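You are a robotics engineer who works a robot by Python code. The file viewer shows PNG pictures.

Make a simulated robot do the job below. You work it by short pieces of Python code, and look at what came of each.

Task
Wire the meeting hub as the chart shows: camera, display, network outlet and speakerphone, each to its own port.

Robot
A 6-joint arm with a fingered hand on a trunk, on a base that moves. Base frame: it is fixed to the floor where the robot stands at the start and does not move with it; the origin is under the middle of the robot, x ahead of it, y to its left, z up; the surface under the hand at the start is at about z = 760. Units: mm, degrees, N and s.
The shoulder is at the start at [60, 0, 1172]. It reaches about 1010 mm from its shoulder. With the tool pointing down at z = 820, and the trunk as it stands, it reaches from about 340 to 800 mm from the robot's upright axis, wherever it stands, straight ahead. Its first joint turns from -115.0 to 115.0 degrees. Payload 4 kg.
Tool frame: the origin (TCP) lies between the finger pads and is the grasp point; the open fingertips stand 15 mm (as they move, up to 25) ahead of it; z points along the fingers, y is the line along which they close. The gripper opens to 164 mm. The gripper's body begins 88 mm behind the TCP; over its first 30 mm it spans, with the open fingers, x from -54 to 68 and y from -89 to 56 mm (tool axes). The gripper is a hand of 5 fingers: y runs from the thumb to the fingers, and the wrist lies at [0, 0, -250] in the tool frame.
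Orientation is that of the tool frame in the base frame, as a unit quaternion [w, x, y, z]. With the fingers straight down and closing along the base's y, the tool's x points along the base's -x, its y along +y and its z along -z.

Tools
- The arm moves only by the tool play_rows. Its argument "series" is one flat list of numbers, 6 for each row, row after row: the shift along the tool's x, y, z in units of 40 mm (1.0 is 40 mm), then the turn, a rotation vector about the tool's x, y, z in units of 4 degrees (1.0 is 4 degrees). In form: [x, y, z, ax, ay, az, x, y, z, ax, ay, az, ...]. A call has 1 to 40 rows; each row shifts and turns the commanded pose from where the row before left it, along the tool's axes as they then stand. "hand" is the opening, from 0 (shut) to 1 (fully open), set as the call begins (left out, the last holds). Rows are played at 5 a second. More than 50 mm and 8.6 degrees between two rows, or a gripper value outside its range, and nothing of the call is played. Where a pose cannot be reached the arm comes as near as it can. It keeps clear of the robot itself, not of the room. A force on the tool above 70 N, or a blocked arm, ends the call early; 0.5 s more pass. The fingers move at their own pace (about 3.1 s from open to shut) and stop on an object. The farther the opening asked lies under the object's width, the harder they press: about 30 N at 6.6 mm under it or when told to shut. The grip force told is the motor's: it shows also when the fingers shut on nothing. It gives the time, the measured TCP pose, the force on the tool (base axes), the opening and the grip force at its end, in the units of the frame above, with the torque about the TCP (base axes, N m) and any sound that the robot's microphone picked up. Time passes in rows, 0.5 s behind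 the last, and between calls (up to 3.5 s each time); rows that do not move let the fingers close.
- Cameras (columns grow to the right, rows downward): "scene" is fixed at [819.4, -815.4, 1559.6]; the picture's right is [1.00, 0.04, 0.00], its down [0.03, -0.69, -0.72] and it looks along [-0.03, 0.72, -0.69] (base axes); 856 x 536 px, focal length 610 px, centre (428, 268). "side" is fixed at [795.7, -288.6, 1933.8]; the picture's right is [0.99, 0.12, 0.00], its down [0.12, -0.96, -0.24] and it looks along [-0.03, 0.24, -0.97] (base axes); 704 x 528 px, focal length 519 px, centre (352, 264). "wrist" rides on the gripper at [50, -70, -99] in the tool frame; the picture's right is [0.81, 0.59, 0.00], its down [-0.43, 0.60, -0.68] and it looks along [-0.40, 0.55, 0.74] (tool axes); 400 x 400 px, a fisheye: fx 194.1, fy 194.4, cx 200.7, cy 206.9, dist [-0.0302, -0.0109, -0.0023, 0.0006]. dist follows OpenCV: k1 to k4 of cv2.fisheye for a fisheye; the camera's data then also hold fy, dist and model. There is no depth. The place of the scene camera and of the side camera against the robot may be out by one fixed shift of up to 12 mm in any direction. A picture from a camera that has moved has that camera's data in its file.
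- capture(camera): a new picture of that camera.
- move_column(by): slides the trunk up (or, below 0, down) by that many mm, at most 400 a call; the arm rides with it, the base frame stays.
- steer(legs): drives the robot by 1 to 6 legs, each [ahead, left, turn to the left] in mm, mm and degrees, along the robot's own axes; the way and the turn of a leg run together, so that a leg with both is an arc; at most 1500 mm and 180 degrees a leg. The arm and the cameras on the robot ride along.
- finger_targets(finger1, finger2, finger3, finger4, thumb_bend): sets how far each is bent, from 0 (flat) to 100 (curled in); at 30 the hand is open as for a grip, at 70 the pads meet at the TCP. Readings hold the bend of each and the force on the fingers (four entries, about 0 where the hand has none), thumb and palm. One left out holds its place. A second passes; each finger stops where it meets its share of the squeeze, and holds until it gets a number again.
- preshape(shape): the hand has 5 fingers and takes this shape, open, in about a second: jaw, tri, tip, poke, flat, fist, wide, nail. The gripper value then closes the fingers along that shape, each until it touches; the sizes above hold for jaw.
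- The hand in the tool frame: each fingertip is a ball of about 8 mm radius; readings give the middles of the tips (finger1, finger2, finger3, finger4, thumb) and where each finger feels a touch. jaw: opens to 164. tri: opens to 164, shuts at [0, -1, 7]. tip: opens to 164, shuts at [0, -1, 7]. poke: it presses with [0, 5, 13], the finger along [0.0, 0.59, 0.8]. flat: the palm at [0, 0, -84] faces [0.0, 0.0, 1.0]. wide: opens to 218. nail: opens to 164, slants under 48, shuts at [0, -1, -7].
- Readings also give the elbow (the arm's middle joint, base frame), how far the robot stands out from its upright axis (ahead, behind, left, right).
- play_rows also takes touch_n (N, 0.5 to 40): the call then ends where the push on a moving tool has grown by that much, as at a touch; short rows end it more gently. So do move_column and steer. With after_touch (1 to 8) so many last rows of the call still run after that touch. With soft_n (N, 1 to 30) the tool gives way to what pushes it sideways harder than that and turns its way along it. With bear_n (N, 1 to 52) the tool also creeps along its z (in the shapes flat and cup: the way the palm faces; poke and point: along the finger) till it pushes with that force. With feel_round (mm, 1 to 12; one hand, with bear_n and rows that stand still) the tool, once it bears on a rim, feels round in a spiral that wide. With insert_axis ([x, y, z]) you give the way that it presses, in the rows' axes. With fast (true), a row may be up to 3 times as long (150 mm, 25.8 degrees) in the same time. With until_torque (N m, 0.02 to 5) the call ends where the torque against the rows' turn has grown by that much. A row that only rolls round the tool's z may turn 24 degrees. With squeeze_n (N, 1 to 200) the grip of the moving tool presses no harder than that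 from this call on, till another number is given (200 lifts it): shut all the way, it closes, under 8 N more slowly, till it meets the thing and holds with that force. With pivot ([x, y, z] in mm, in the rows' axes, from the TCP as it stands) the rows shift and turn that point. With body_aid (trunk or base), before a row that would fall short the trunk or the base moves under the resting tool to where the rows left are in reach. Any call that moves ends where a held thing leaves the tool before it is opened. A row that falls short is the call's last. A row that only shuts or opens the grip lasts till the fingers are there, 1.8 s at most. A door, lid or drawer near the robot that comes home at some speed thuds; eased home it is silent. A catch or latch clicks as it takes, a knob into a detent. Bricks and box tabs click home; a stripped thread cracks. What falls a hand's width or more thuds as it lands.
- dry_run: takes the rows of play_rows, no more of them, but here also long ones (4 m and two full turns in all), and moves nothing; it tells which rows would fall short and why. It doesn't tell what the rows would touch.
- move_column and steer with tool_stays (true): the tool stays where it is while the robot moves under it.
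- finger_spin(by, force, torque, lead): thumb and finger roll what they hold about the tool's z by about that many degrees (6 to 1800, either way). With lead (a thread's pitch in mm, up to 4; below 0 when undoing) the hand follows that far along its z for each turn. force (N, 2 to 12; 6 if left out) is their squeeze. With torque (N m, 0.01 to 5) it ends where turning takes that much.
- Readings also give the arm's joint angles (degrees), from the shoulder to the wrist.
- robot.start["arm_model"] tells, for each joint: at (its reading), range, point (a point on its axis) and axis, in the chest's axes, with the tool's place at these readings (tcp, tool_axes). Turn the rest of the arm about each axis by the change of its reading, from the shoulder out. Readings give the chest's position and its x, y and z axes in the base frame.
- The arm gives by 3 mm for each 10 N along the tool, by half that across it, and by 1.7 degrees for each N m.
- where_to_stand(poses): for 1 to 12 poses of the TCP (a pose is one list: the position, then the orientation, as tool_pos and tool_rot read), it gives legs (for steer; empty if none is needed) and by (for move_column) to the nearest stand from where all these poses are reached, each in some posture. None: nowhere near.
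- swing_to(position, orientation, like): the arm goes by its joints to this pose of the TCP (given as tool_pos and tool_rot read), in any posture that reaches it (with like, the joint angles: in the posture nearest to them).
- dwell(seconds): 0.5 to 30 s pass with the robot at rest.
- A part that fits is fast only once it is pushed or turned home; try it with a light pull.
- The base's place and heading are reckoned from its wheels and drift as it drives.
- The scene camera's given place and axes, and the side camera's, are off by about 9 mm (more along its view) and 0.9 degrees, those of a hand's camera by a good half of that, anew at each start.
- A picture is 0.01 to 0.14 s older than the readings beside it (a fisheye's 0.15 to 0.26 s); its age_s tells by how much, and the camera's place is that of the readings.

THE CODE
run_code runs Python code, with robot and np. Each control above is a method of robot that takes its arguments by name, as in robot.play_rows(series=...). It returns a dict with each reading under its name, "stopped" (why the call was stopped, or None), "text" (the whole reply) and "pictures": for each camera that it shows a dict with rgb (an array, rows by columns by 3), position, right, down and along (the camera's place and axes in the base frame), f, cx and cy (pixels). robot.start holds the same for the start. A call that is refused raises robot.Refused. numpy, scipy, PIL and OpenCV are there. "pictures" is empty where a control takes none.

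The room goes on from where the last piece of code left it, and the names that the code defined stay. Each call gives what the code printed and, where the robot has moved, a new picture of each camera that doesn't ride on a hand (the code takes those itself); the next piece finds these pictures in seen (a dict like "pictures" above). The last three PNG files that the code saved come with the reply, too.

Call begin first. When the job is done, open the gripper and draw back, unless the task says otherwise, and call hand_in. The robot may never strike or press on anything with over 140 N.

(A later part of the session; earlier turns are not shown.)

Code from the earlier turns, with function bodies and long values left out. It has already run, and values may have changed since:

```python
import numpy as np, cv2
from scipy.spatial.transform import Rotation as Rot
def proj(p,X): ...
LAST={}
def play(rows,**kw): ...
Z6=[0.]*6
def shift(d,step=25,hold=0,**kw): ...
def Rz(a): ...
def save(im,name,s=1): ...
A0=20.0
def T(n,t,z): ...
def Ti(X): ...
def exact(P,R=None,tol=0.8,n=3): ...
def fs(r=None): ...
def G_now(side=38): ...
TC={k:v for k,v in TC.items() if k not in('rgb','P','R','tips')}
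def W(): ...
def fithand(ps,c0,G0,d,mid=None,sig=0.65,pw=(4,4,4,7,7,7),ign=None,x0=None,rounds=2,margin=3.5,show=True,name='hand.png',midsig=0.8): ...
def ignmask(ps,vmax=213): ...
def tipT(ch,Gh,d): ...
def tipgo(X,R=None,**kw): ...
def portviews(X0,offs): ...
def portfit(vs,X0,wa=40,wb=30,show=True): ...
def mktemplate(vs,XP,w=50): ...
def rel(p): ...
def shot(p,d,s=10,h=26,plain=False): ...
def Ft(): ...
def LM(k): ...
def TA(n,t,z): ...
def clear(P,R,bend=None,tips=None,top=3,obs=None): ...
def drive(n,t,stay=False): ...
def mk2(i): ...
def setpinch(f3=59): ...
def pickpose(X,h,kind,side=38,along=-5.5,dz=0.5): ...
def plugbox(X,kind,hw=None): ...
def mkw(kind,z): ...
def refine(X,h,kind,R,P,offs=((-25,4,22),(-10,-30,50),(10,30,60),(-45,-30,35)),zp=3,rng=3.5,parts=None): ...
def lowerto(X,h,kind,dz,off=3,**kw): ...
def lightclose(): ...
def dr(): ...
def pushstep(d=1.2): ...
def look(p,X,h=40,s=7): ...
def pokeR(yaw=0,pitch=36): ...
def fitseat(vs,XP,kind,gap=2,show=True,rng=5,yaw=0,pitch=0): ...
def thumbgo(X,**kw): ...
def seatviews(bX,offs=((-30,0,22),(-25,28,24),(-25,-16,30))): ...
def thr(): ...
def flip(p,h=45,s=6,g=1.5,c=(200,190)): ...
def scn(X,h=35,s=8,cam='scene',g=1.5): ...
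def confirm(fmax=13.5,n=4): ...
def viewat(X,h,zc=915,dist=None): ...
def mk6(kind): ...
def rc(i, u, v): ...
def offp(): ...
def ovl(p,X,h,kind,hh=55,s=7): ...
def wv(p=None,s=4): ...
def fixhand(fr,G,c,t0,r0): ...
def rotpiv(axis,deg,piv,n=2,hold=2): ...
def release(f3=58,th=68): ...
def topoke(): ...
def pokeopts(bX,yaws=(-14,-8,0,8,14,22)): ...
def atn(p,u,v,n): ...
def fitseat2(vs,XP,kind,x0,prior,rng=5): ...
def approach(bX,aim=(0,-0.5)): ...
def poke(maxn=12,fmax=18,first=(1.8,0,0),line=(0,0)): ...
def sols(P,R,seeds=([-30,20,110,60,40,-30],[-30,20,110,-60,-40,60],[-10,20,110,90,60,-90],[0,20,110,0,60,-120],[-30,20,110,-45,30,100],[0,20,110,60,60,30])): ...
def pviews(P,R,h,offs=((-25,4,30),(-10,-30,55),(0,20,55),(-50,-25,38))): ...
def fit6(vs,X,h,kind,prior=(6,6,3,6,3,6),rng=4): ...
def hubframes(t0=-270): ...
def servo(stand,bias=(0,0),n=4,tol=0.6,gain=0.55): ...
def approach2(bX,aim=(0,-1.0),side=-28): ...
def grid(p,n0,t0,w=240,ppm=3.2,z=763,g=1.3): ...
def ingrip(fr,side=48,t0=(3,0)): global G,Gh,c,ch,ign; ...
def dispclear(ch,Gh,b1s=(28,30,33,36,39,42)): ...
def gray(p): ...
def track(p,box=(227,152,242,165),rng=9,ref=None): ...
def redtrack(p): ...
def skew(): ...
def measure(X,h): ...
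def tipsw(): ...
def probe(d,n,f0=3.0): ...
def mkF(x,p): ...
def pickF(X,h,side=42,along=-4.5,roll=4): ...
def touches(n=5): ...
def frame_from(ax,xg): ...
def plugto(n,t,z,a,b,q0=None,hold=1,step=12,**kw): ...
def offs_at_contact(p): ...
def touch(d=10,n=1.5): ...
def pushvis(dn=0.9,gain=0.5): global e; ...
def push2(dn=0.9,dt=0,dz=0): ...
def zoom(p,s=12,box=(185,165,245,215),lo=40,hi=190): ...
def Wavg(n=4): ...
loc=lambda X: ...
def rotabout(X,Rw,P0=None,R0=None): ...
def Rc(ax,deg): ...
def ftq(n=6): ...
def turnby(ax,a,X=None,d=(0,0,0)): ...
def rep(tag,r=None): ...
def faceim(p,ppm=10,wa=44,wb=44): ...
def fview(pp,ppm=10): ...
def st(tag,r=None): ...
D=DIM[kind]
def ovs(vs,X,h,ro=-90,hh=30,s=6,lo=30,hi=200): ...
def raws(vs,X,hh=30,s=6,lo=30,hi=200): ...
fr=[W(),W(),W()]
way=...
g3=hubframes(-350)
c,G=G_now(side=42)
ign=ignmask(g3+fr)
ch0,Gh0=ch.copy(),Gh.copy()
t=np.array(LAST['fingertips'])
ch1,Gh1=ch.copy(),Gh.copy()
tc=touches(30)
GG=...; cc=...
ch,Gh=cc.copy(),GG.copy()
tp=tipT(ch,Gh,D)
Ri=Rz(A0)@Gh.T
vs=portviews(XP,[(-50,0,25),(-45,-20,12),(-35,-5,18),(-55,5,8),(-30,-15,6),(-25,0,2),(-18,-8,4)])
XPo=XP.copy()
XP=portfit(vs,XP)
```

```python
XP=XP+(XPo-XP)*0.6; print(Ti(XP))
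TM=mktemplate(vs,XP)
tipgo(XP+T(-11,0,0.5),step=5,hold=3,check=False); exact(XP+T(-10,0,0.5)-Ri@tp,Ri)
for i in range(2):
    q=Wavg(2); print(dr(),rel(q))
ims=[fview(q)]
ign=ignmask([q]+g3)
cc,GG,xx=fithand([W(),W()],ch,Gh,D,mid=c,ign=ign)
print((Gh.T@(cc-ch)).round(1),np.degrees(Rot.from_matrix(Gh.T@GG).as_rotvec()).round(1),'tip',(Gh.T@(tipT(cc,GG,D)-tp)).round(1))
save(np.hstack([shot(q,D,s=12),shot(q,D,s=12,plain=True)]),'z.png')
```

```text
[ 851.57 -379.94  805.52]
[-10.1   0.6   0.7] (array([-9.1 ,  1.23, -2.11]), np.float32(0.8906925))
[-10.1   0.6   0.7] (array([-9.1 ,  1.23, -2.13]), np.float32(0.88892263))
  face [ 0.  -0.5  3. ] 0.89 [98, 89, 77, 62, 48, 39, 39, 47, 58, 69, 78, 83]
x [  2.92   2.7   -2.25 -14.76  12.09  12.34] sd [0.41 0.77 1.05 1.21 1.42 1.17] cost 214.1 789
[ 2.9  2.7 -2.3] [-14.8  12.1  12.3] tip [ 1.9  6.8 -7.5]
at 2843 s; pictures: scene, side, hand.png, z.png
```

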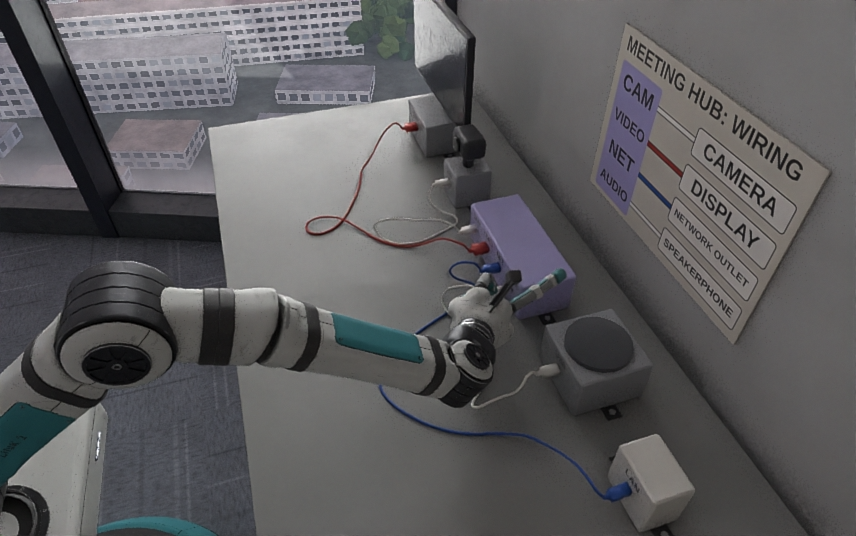

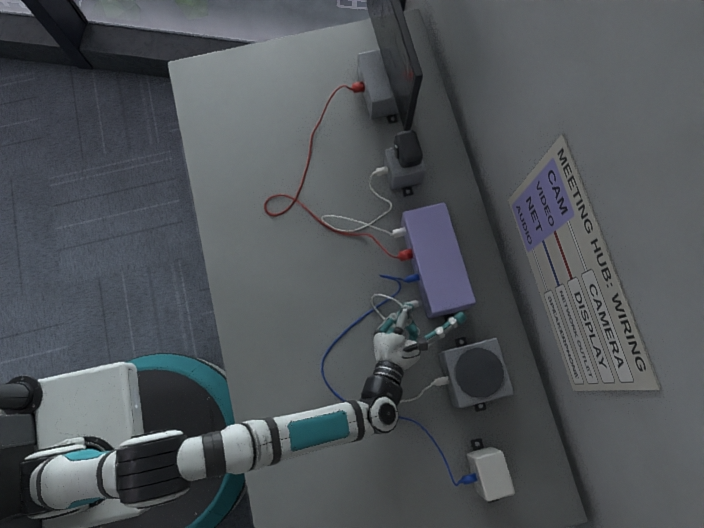

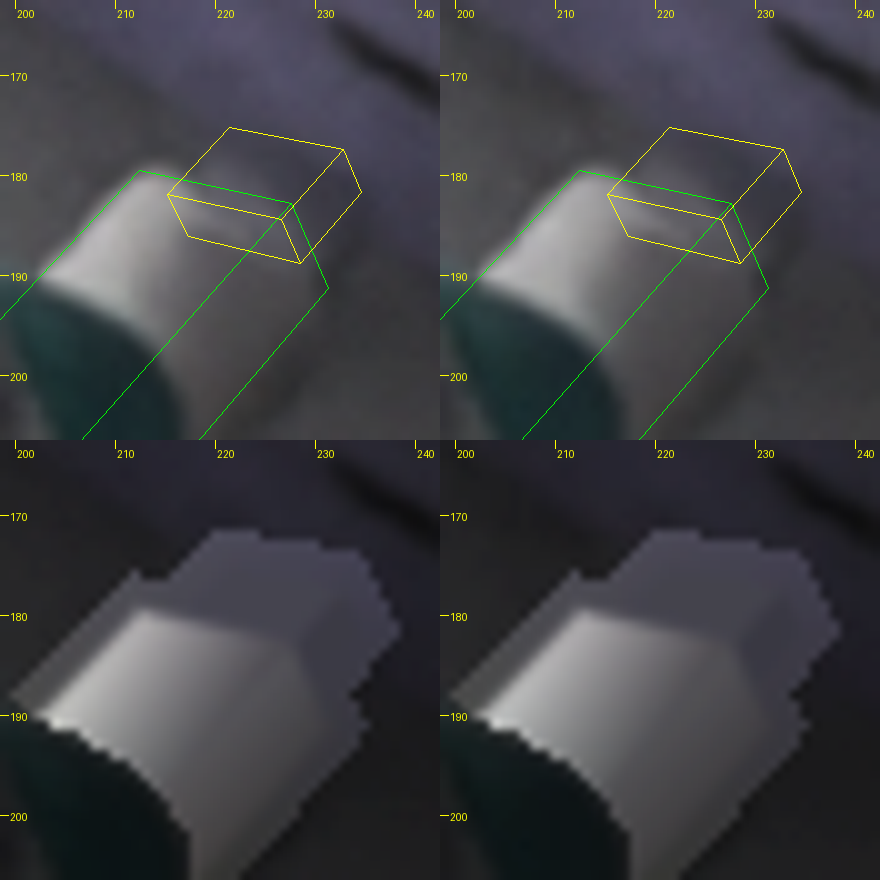

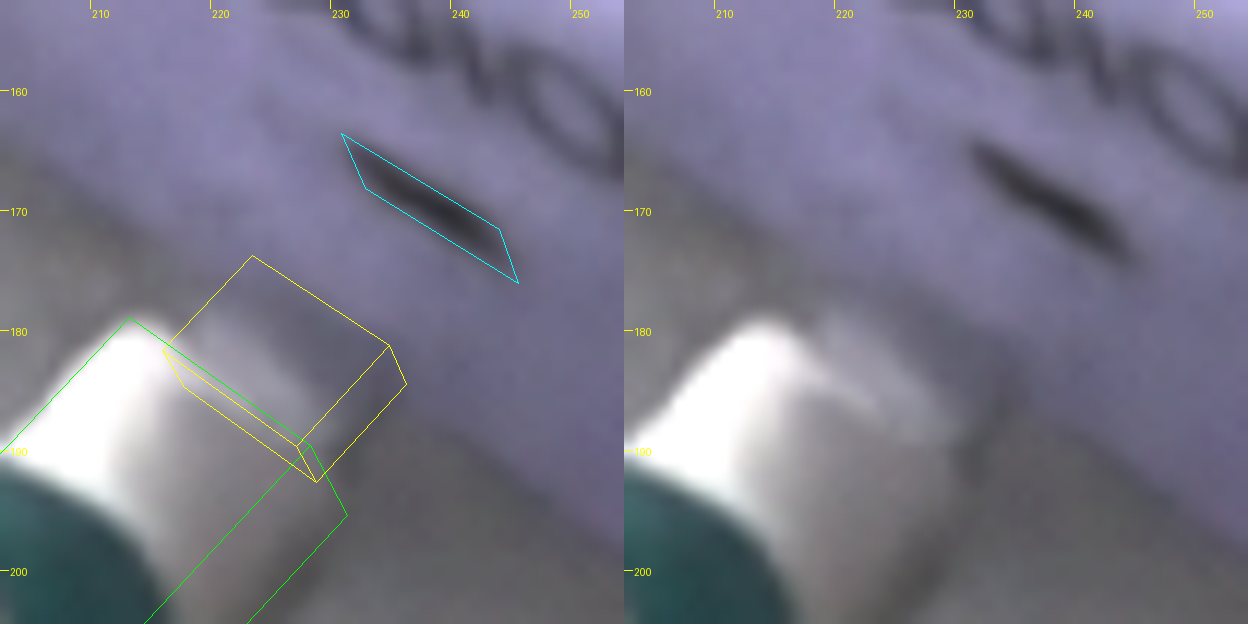

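```python
r=shift(T(4,-0.8,0.8),step=.8,hold=2); st('near',r); q=Wavg(2); print(rel(q)); ims=[fview(q)]
r=shift(T(10,0,0),step=.5,hold=2,touch_n=1.5); st('touch',r); play([Z6]*2); st('rest'); q=Wavg(3); print(rel(q)); ims.append(fview(q))
save(np.hstack(ims),'f.png'); save(np.hstack([shot(q,D,s=12),shot(q,D,s=12,plain=True)]),'z.png')
```

```text
near [-5.5 -0.5  2.7] [ 0.3 -0.1  0.2] 8.7 8.6 21.8 [] None
(array([-4.9 ,  0.76,  0.56]), np.float32(0.78162843))
  face [ 0.  -1.7  0.7] 0.78 [99, 93, 84, 71, 57, 46, 42, 47, 57, 68, 77, 84]
touch [0.5 0.1 1.6] [0.5 0.7 0.4] 8.7 8.6 23.8 [] stopped in row 16: the force on the tool changed by as much as was asked; the commanded pose now lies on the row's line, as far along as the tool got
rest [0.4 0.3 1.7] [-0.2  0.2 -0.1] 8.7 8.6 23.8  
(array([ 0.28, -0.69,  2.23]), np.float32(0.6611135))
  face [ 0.   0.1 -1. ] 0.66 [97, 89, 83, 79, 77, 77, 78, 78, 79, 80, 82, 83]
at 2849 s; pictures: scene, side, f.png, z.png
```

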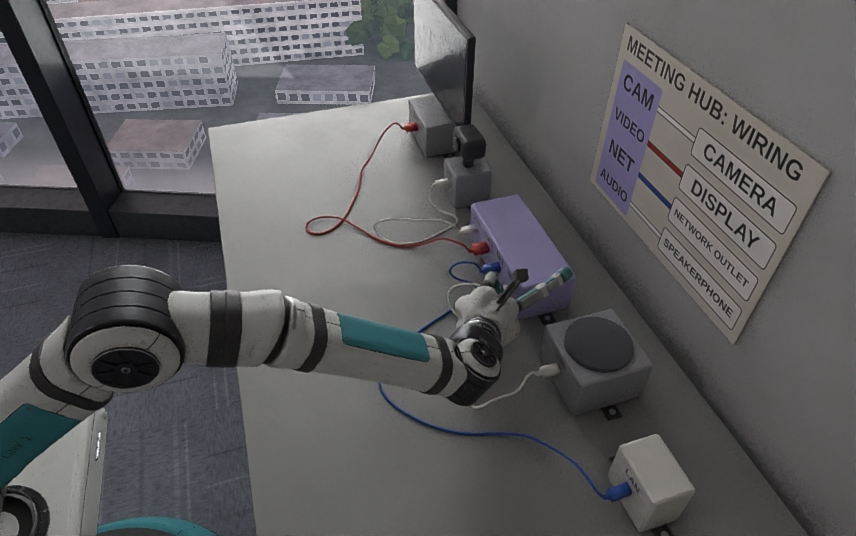

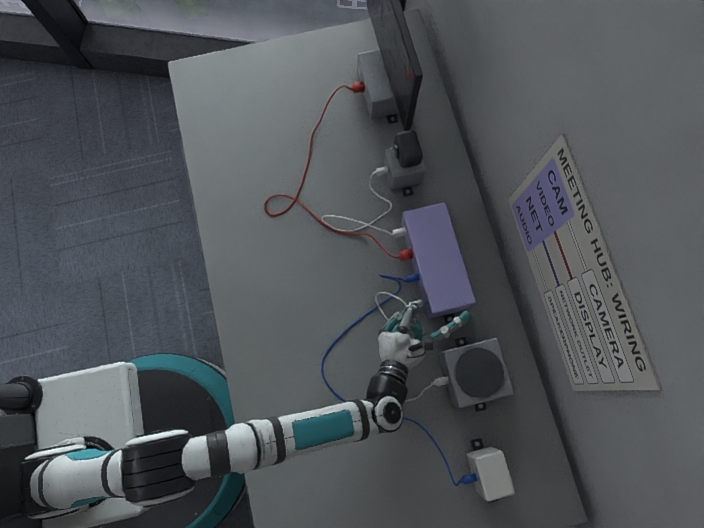

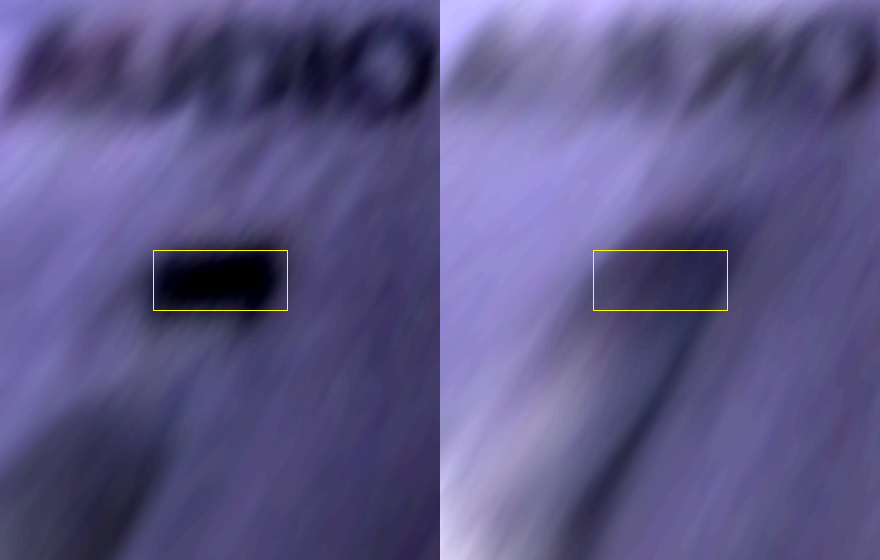

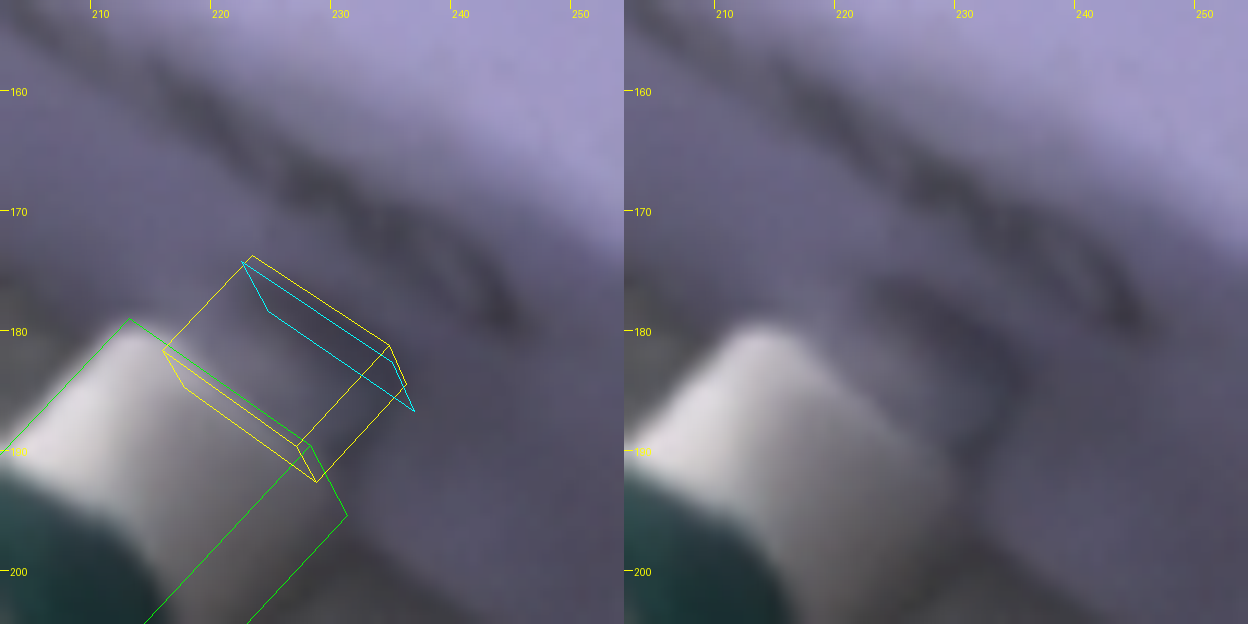

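```python
F0,T0=rep('base'); ims=[]; zs=[]
for i in range(4):
    r=shift(T(0.8,0,-0.15),step=.4,hold=3); F,Tq=rep('fw',r); q=Wavg(2); print('   ',rel(q)); ims.append(fview(q)); zs.append(shot(q,D,s=8,plain=True))
    if F[0]<-2.5: break
save(np.hstack(ims),'f.png'); save(np.hstack(zs),'z.png')
```

```text
base [0.4 0.3 1.6] F [-0.  -0.  -0.1] Tq [-18.  -4.  -3.] 8.7 8.7 [-9.3 18.6 10.9] [ 0.2  2.8 -4.1]  []
fw [ 1.1 -0.1  2.1] F [-2.6 -0.4 -0.2] Tq [-13. -22.  -3.] 8.8 8.6 [-9.3 18.6 10.9] [ 0.2  2.8 -4.1] [] []
    (array([ 0.58, -0.33,  2.47]), np.float32(0.6728281))
  face [ 0.   0.1 -1. ] 0.67 [95, 89, 83, 81, 80, 80, 80, 81, 83, 84, 86, 88]
at 2856 s; pictures: scene, side, f.png, z.png
```

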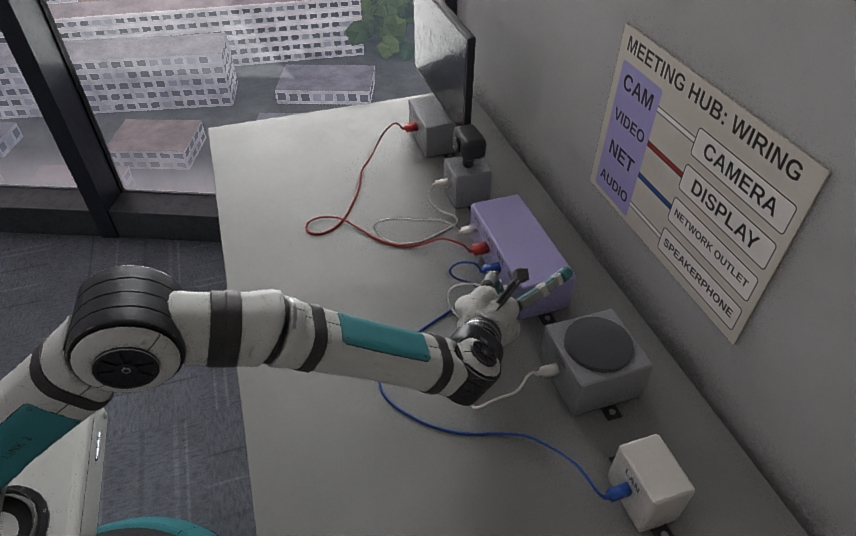

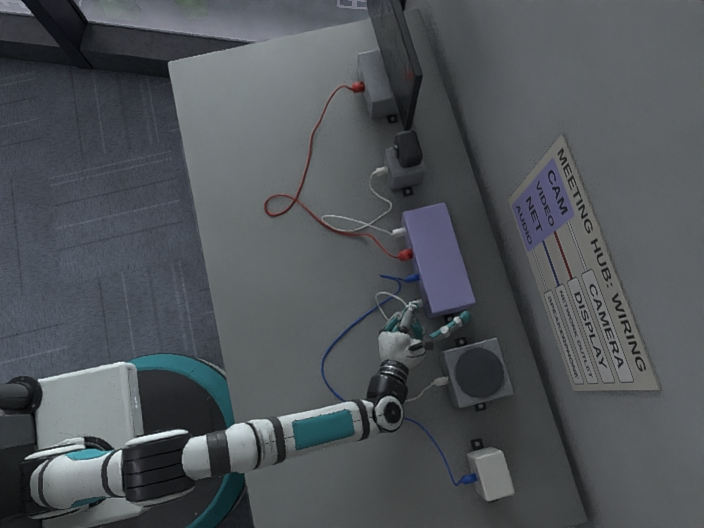

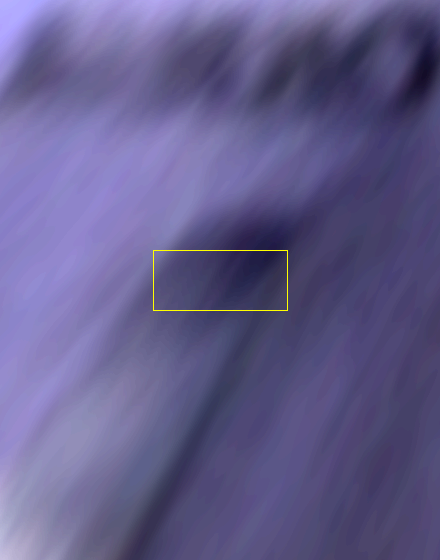

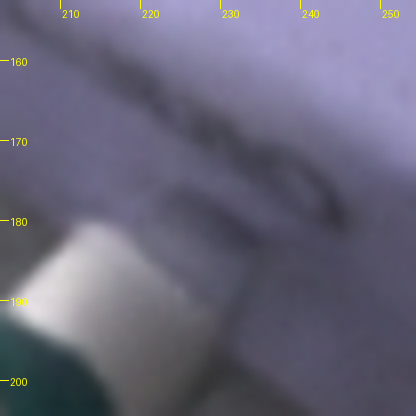

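```python
ims=[]; zs=[]
r=shift(T(-2.5,0,0),step=.6,hold=1); r=shift(T(0,0.2,-1.9),step=.6,hold=3); st('off',r); q=Wavg(2); print('   ',rel(q)); ims.append(fview(q)); zs.append(shot(q,D,s=8,plain=True))
for i in range(5):
    r=shift(T(0.8,0,0),step=.4,hold=3); st('fw',r); q=Wavg(2); print('   ',rel(q)); ims.append(fview(q)); zs.append(shot(q,D,s=8,plain=True))
    if Ft()[0]<-2.2: break
rep('now')
save(np.hstack(ims[-4:]),'f.png'); save(np.hstack(zs[-4:]),'z.png')
```

```text
off [-0.6  1.4  1.3] [-0.   0.5 -0.4] 8.5 8.5 23.8 [] None
    (array([-1.07,  2.59, -1.52]), np.float32(0.68861943))
  face [ 0.  -2.1  2.7] 0.69 [99, 93, 85, 76, 67, 59, 55, 54, 58, 64, 70, 76]
fw [-1.1 -0.8  1.3] [ 0.1 -0.  -0. ] 8.7 8.4 23.8 [] None
    (array([ 1.24,  1.34, -1.55]), np.float32(0.6751782))
  face [ 0.  -1.   2.3] 0.68 [95, 87, 80, 75, 72, 72, 72, 73, 74, 76, 78, 80]
fw [-0.1  0.9  0.8] [-1.2  0.  -0.1] 8.6 8.6 23.8 [] None
    (array([ 0.16, -0.66,  1.6 ]), np.float32(0.6537441))
  face [ 0.   1.  -2.2] 0.65 [97, 91, 84, 77, 72, 70, 69, 70, 71, 73, 75, 78]
fw [0.1 1.3 0.5] [-3.  -0.7  0.4] 9.0 9.1 22.8 [] None
    (array([ 0.29, -0.16,  1.27]), np.float32(0.6251984))
  face [-0.   0.9 -2.1] 0.63 [96, 90, 83, 78, 75, 73, 73, 74, 75, 75, 76, 78]
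now [0.1 1.3 0.4] F [-3.  -0.4  0.1] Tq [ -4. -10.  19.] 8.9 9.0 [-9.3 18.6 10.9] [-0.9  2.8 -3.3]  []
at 2866 s; pictures: scene, side, f.png, z.png
```

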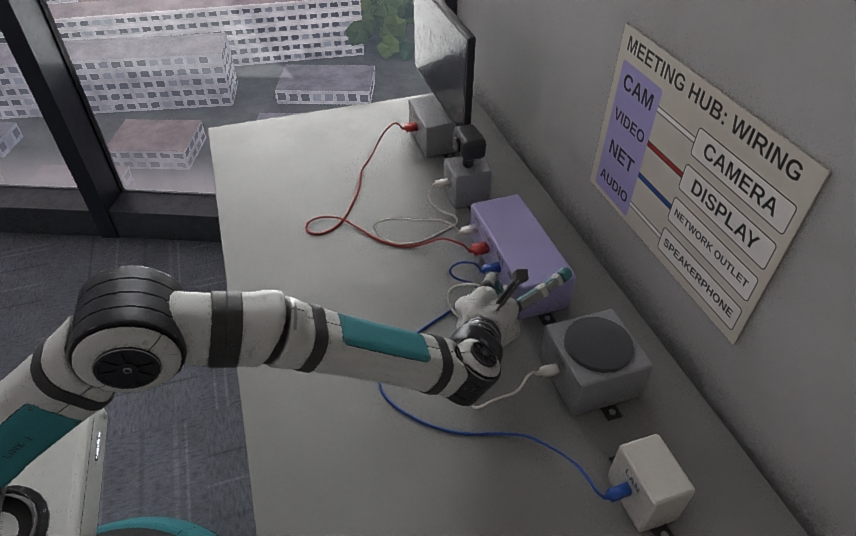

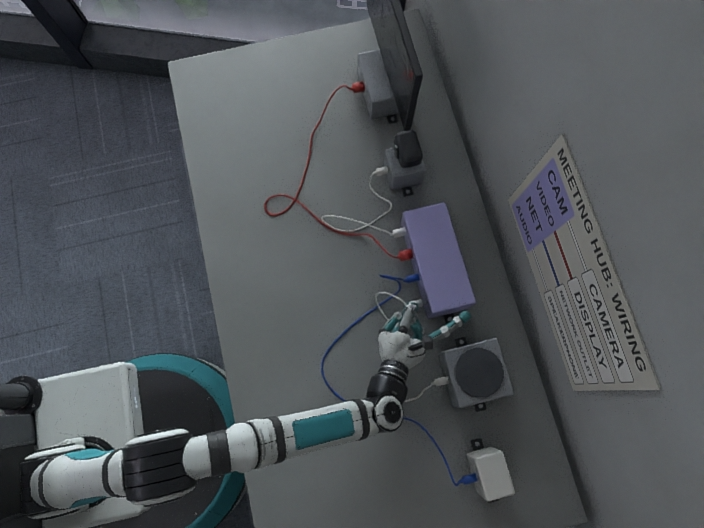

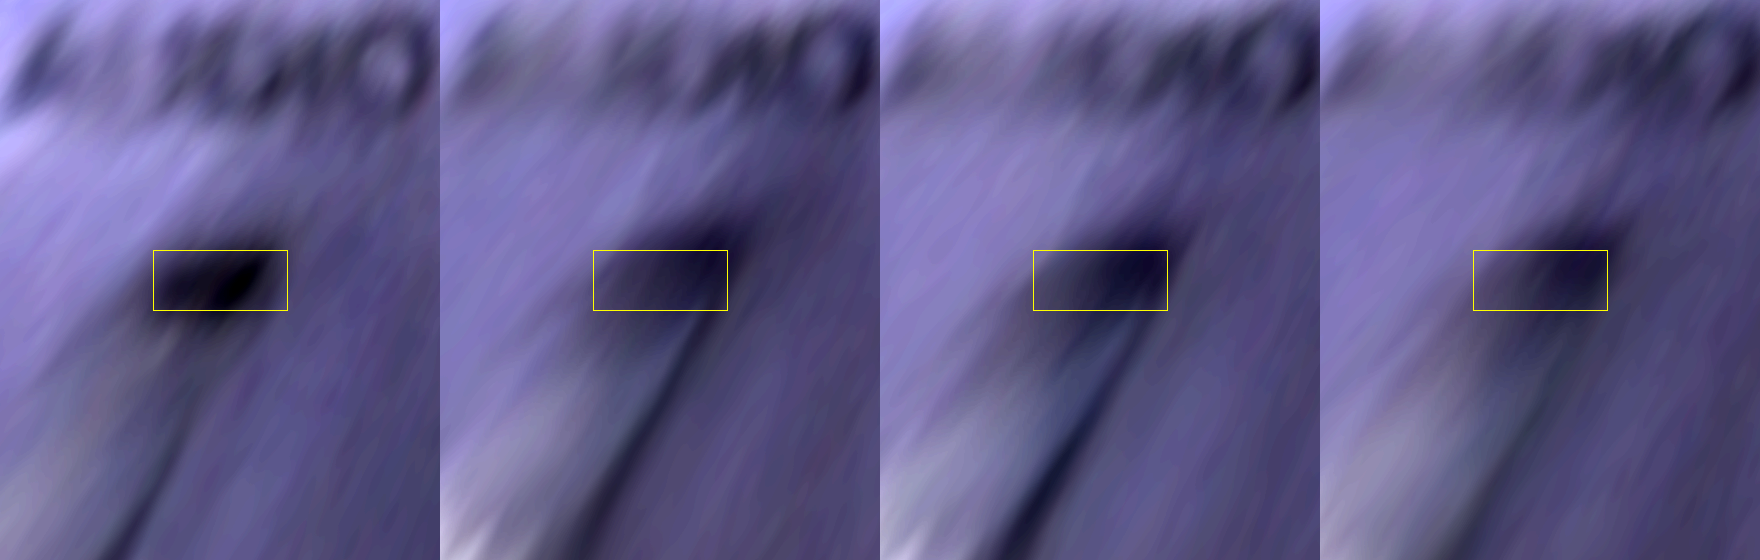

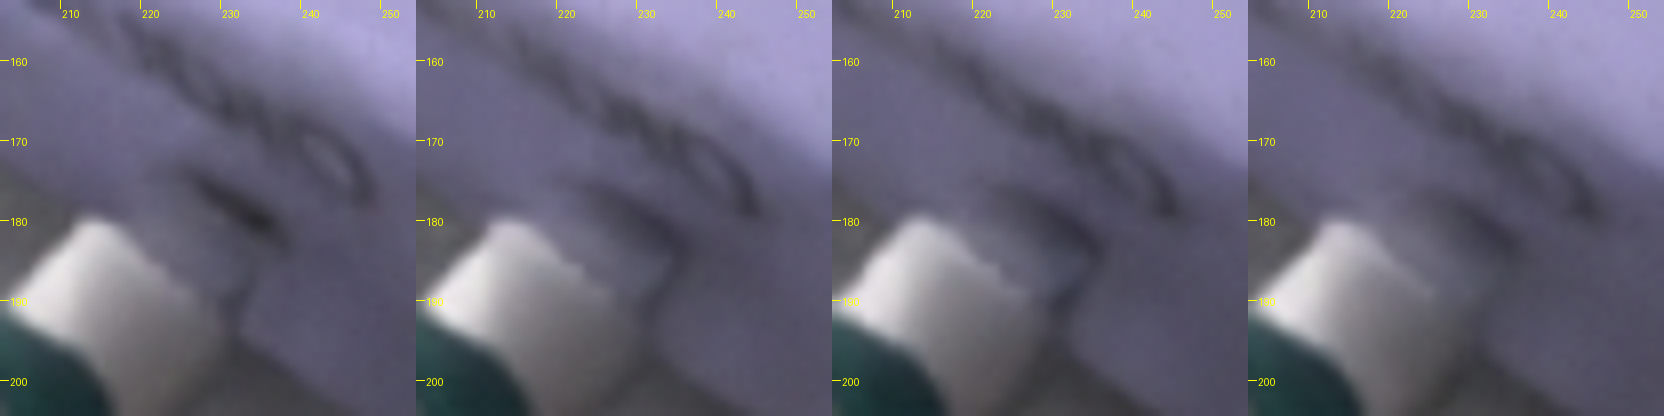

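```python
ims=[]; zs=[]
r=shift(T(-0.4,-0.5,0),step=.3,hold=3); rep('ease',r)
for i in range(3):
    r=shift(T(0,-0.5,0),step=.25,hold=3); F,Tq=rep('right',r); q=Wavg(2); print('   ',rel(q)); ims.append(fview(q)); zs.append(shot(q,D,s=8,plain=True))
    if F[0]>-0.7 or F[1]>1.0: break
save(np.hstack(ims[-4:]),'f.png'); save(np.hstack(zs[-4:]),'z.png')
```

```text
ease [-0.2 -0.4  0.2] F [-2.2  0.1 -0. ] Tq [  4. -14.   1.] 8.8 8.7 [-9.3 18.6 10.9] [-0.9  2.8 -3.3] [] []
right [-0.5 -0.4 -0.1] F [ 0.   0.  -0.2] Tq [ 5. -1. -5.] 8.8 8.6 [-9.3 18.6 10.9] [-0.7  2.1 -3.1] [] []
    (array([-0.06, -0.71,  1.18]), np.float32(0.59992975))
  face [-0.   0.1 -3.3] 0.60 [99, 94, 86, 78, 71, 66, 63, 62, 63, 64, 66, 69]
at 2875 s; pictures: scene, side, f.png, z.png
```

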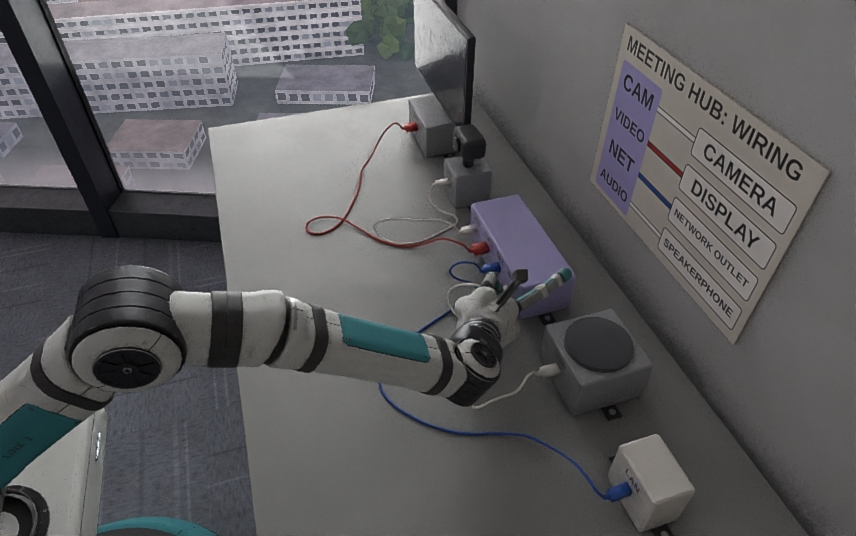

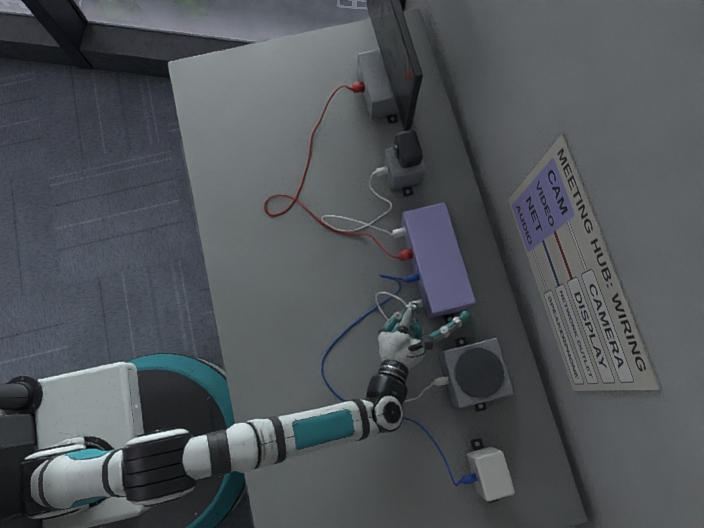

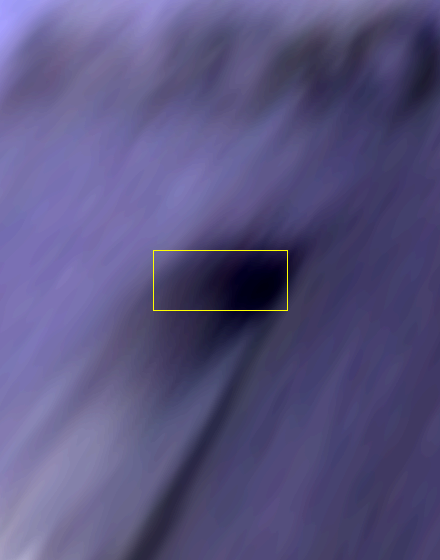

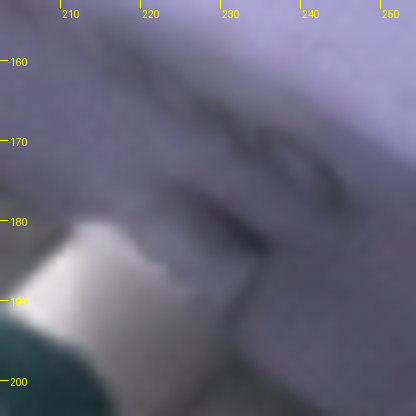

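```python
ims=[]; zs=[]
for i in range(5):
    F=Ft(); r=shift(T(0.7,np.clip(F[1]*.3,-.4,.4),np.clip((F[2]+.1)*.3,-.4,.4)),step=.35,hold=3); F,Tq=rep('fw',r); q=Wavg(2); print('   ',rel(q)); ims.append(fview(q)); zs.append(shot(q,D,s=8,plain=True))
    if F[0]<-3.5: break
save(np.hstack(ims[-4:]),'f.png'); save(np.hstack(zs[-4:]),'z.png')
```

```text
fw [ 1.3 -1.4  1.5] F [-2.9  0.3  0.3] Tq [ -1.  -8. -33.] 8.8 8.9 [-10.4  17.   11. ] [-0.3  2.9 -2.7] [] []
    (array([ 1.94,  0.35, -1.26]), np.float32(0.6872004))
  face [-0.  -0.3  1. ] 0.69 [95, 85, 75, 65, 60, 59, 60, 62, 63, 63, 64, 65]
fw [ 2.6 -1.9  1.3] F [-3.8  0.2  0.6] Tq [  8.  -4. -35.] 8.8 8.9 [-10.4  17.   11. ] [-0.3  2.9 -2.7] [] []
    (array([ 2.22, -0.76,  0.64]), np.float32(0.67100227))
  face [ 0.   0.5 -0.1] 0.67 [93, 84, 72, 60, 51, 47, 48, 51, 55, 59, 62, 65]
at 2883 s; pictures: scene, side, f.png, z.png
```

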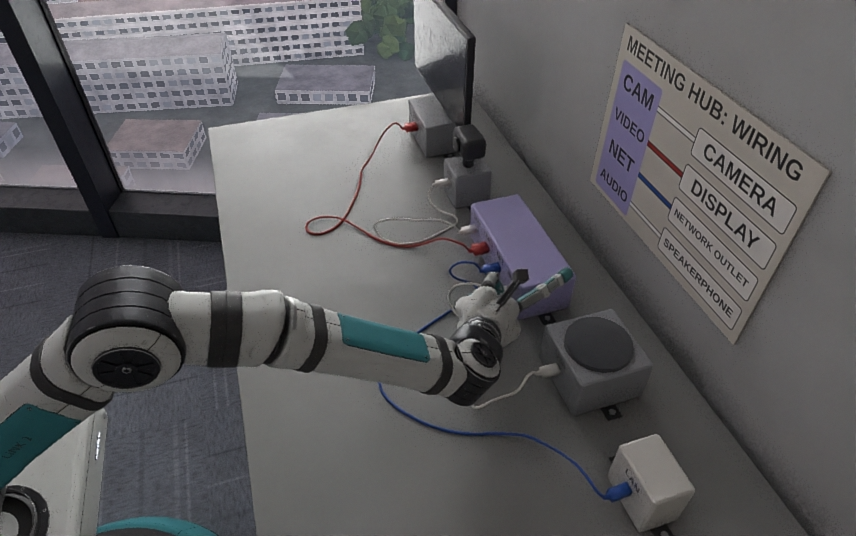

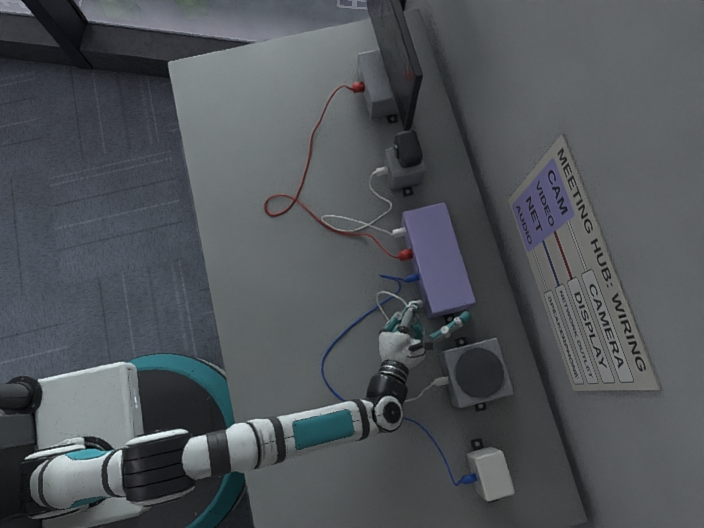

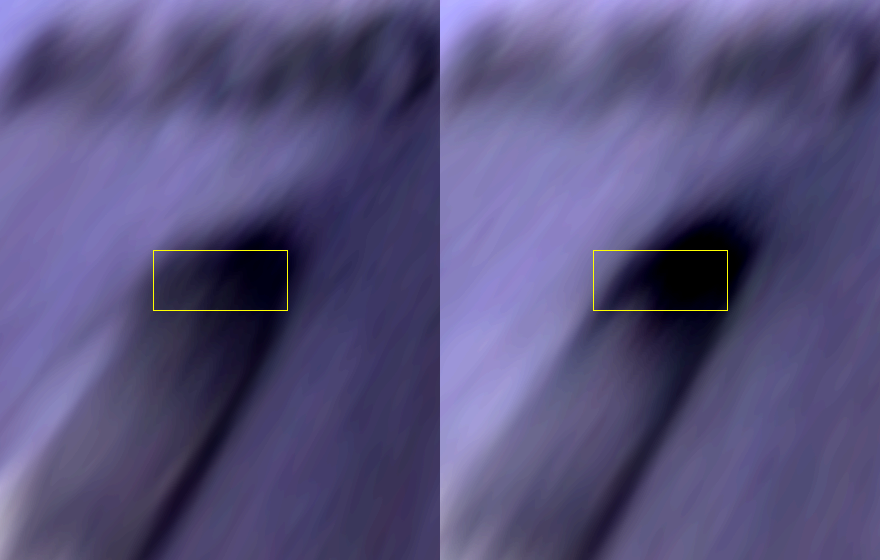

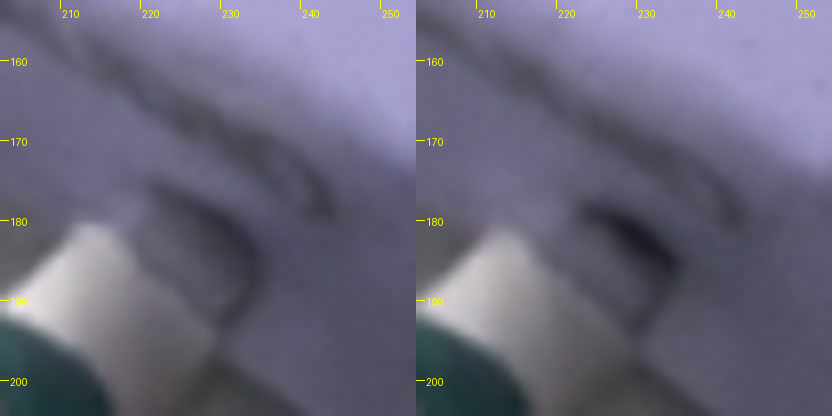

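```python
ims=[]; zs=[]
r=shift(T(-0.3,0.4,0),step=.25,hold=3); rep('ease',r)
for i in range(4):
    F=Ft(); r=shift(T(np.clip((F[0]+2.2)*.25,-.3,.3),0.4,0),step=.2,hold=3); F,Tq=rep('left',r); q=Wavg(2); print('   ',rel(q)); ims.append(fview(q)); zs.append(shot(q,D,s=8,plain=True))
    if F[0]>-0.6 or F[1]<-1.0 or Tq[2]>-10: break
save(np.hstack(ims[-4:]),'f.png'); save(np.hstack(zs[-4:]),'z.png')
```

```text
ease [ 2.5 -1.6  0.8] F [-2.9  0.1  0.4] Tq [-10. -18.  -2.] 8.9 9.2 [-10.4  17.   11. ] [-0.3  2.9 -2.7] [] []
left [ 1.2 -0.8 -0.1] F [-0.   0.2  0. ] Tq [-15.  -3. -24.] 8.9 8.7 [-10.4  17.   11. ] [-0.3  2.9 -2.7] [] []
    (array([ 1.09, -1.9 ,  1.5 ]), np.float32(0.729632))
  face [ 0.   1.8 -1.4] 0.73 [97, 88, 76, 64, 53, 46, 41, 40, 42, 44, 46, 49]
at 2892 s; pictures: scene, side, f.png, z.png
```

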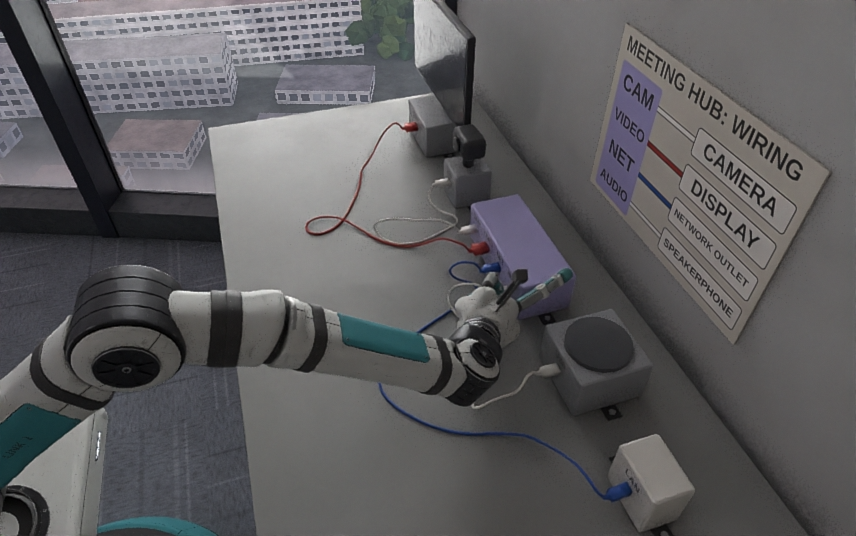

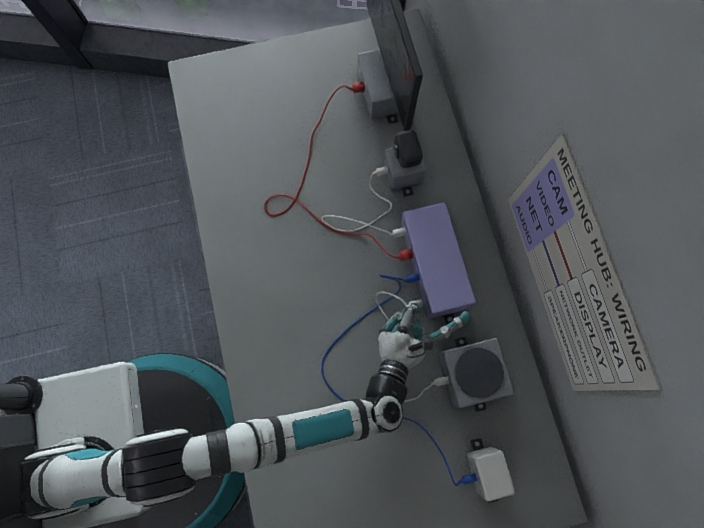

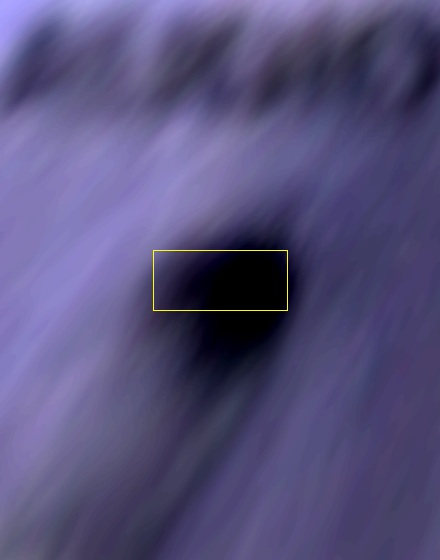

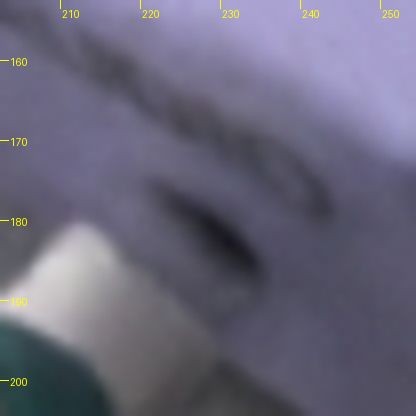

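```python
def gray(p): return p['rgb'].astype(np.float32).mean(2)
def trk(ref,p,box,rng=10,up=6):
    x0,y0,x1,y1=box
    a=cv2.resize(gray(ref),None,fx=up,fy=up,interpolation=cv2.INTER_CUBIC); b=cv2.resize(gray(p),None,fx=up,fy=up,interpolation=cv2.INTER_CUBIC)
    tm=a[y0*up:y1*up,x0*up:x1*up]; im=b[(y0-rng)*up:(y1+rng)*up,(x0-rng)*up:(x1+rng)*up]
    r=cv2.matchTemplate(im,tm,cv2.TM_CCOEFF_NORMED); i,j=np.unravel_index(r.argmax(),r.shape); return np.array([j/up-rng,i/up-rng]),round(float(r.max()),2)
RF=Wavg(3)
J=np.stack([proj(RF,XP+T(*e))-proj(RF,XP) for e in np.eye(3)],1); print(J)
def prog(q):
    l,s1=trk(RF,q,(222,150,256,178)); pl,s2=trk(RF,q,(206,177,218,188),rng=6)
    d=pl-l; nt=np.linalg.solve(J[:,:2],d); print('    label',l,s1,'plug',pl,s2,'=> n,t',nt.round(1))
ims=[]; zs=[]
for i in range(4):
    F=Ft(); r=shift(T(0.7,np.clip(F[1]*.3,-.4,.4),np.clip((F[2]+.0)*.3,-.4,.4)),step=.35,hold=3); F,Tq=rep('fw',r); q=Wavg(2); prog(q); zs.append(shot(q,D,s=8,plain=True))
    if F[0]<-4.5: break
save(np.hstack(zs[-4:]),'z.png')
```

```text
[[ 0.88 -0.94 -0.35]
 [-0.94 -0.62 -0.72]]
fw [ 1.6 -0.6  1.5] F [-2.2  0.2  0.1] Tq [-20. -11. -37.] 8.8 8.6 [-10.4  17.   11. ] [-0.3  2.9 -2.7] [] []
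    label [0.67 2.17] 0.99 plug [0.83 0.67] 0.98 => n,t [1.1 0.8]
fw [ 1.6 -0.8  1.3] F [-2.9  0.2  0.5] Tq [ -7.  -7. -34.] 8.7 8.8 [-10.4  17.   11. ] [-0.3  2.9 -2.7] [] []
    label [0.17 1.67] 0.99 plug [0.67 0.67] 0.99 => n,t [0.9 0.3]
fw [ 2.4 -1.4  2.6] F [-2.4  0.2  0.3] Tq [ -4.   4. -13.] 8.9 8.7 [-11.1  16.4  11. ] [-0.3  2.9 -2.7] [] []
    label [0.83 2.83] 0.99 plug [0.83 0.83] 0.99 => n,t [1.3 1.2]
fw [ 2.7 -0.5  0.1] F [-3.8  0.4  0.6] Tq [-11.  -2. -28.] 8.9 9.1 [-10.8  17.6  12.7] [-0.3  2.9 -2.7] [] []
    label [0.   3.33] 0.99 plug [0.17 1.17] 0.98 => n,t [1.5 1.2]
at 2909 s; pictures: scene, side, z.png
```

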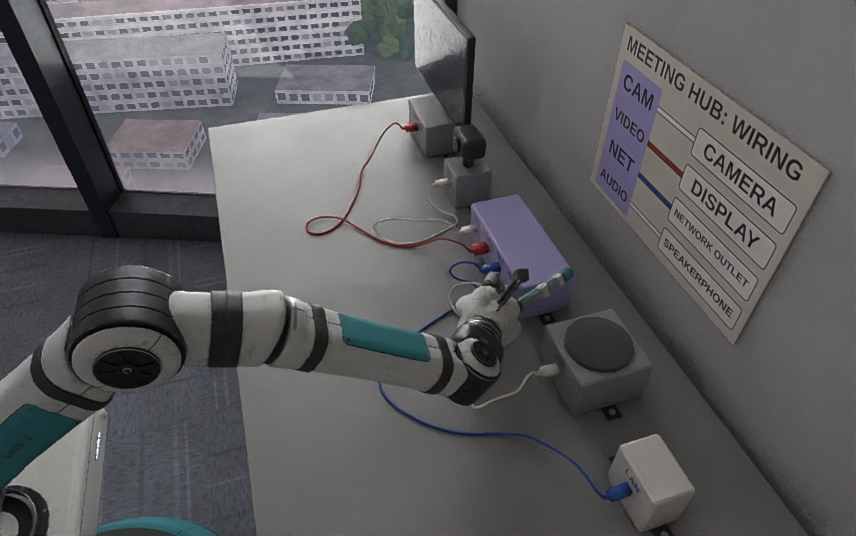

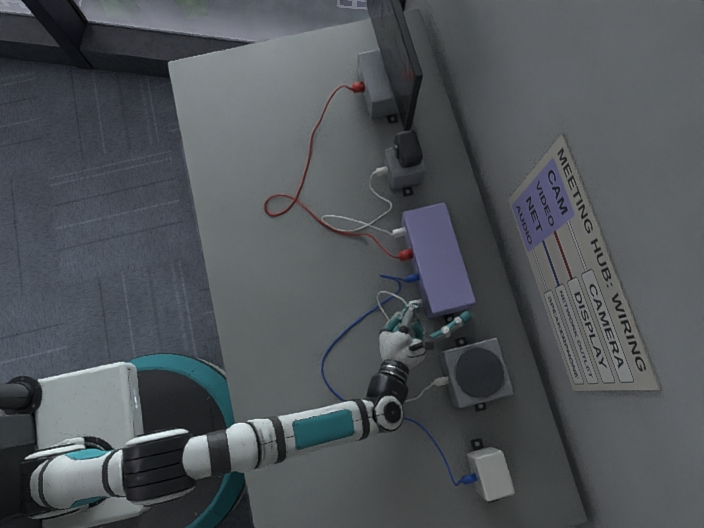

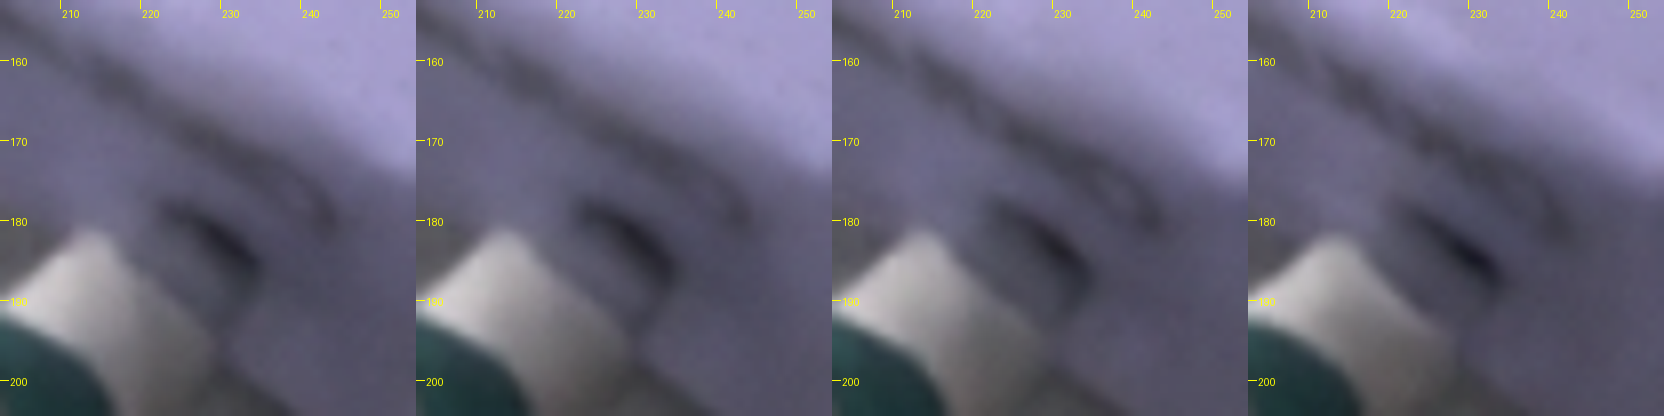

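```python
r=shift(T(-6,0,0),step=.8,hold=1); st('off',r)
r=shift(T(-22,0,8),step=4); r=shift(T(-10,10,85),step=12)
g4=hubframes(-350)
c,G=G_now(side=42); ign=ignmask(g4+g3)
cc,GG,xx=fithand(g4,ch,Gh,D,mid=c,ign=ign)
print('vs model',(Gh.T@(cc-ch)).round(1),np.degrees(Rot.from_matrix(Gh.T@GG).as_rotvec()).round(1),'tip',(Gh.T@(tipT(cc,GG,D)-tp)).round(1))
print('vs earlier hub fit',(Gh1.T@(cc-ch1)).round(1),np.degrees(Rot.from_matrix(Gh1.T@GG).as_rotvec()).round(1),'tip',(Gh1.T@(tipT(cc,GG,D)-tipT(ch1,Gh1,D))).round(1))
tc2=touches(20); print([(Gh.T@(x-ch)).round(1) for x in tc2],[(Gh.T@(x-ch)).round(1) for x in tc])
save(np.hstack([zoom(g3[0],11,(190,165,245,220),30,200),zoom(g4[0],11,(190,165,245,220),30,200)]),'z.png')
```

```text
off [-1.4 -1.6  0.2] [1.  0.1 0.1] 8.8 8.7 23.7 [] None
bend [0.0, 90.0, 62.0, 100.0, 79.0] f3 [-10.8  17.6  12.7] th [-0.3  2.9 -2.7] dist 23.7 skew 40 ff [0.1, 0.1, 8.7, 0.1, 8.6, 0.0] F [0.01, -0.38, -0.21]
x [-2.44  1.7   0.1  -3.16  6.11 -0.74] sd [0.17 0.37 0.54 0.98 1.13 0.77] cost 152.8 760
vs model [-2.4  1.7  0.1] [-3.2  6.1 -0.7] tip [-2.6  1.3 -2.3]
vs earlier hub fit [-2.3  2.2 -0.6] [ 4.8 10.7  4.5] tip [-2.7  4.1 -4.7]
[array([-9.7, -0.4, -3.8]), array([-7.9, -2.1,  4.4])] [array([-8.1, -1.3, -3.3]), array([-7.1, -2.2,  5.8])]
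at 2924 s; pictures: scene, side, hand.png, z.png
```

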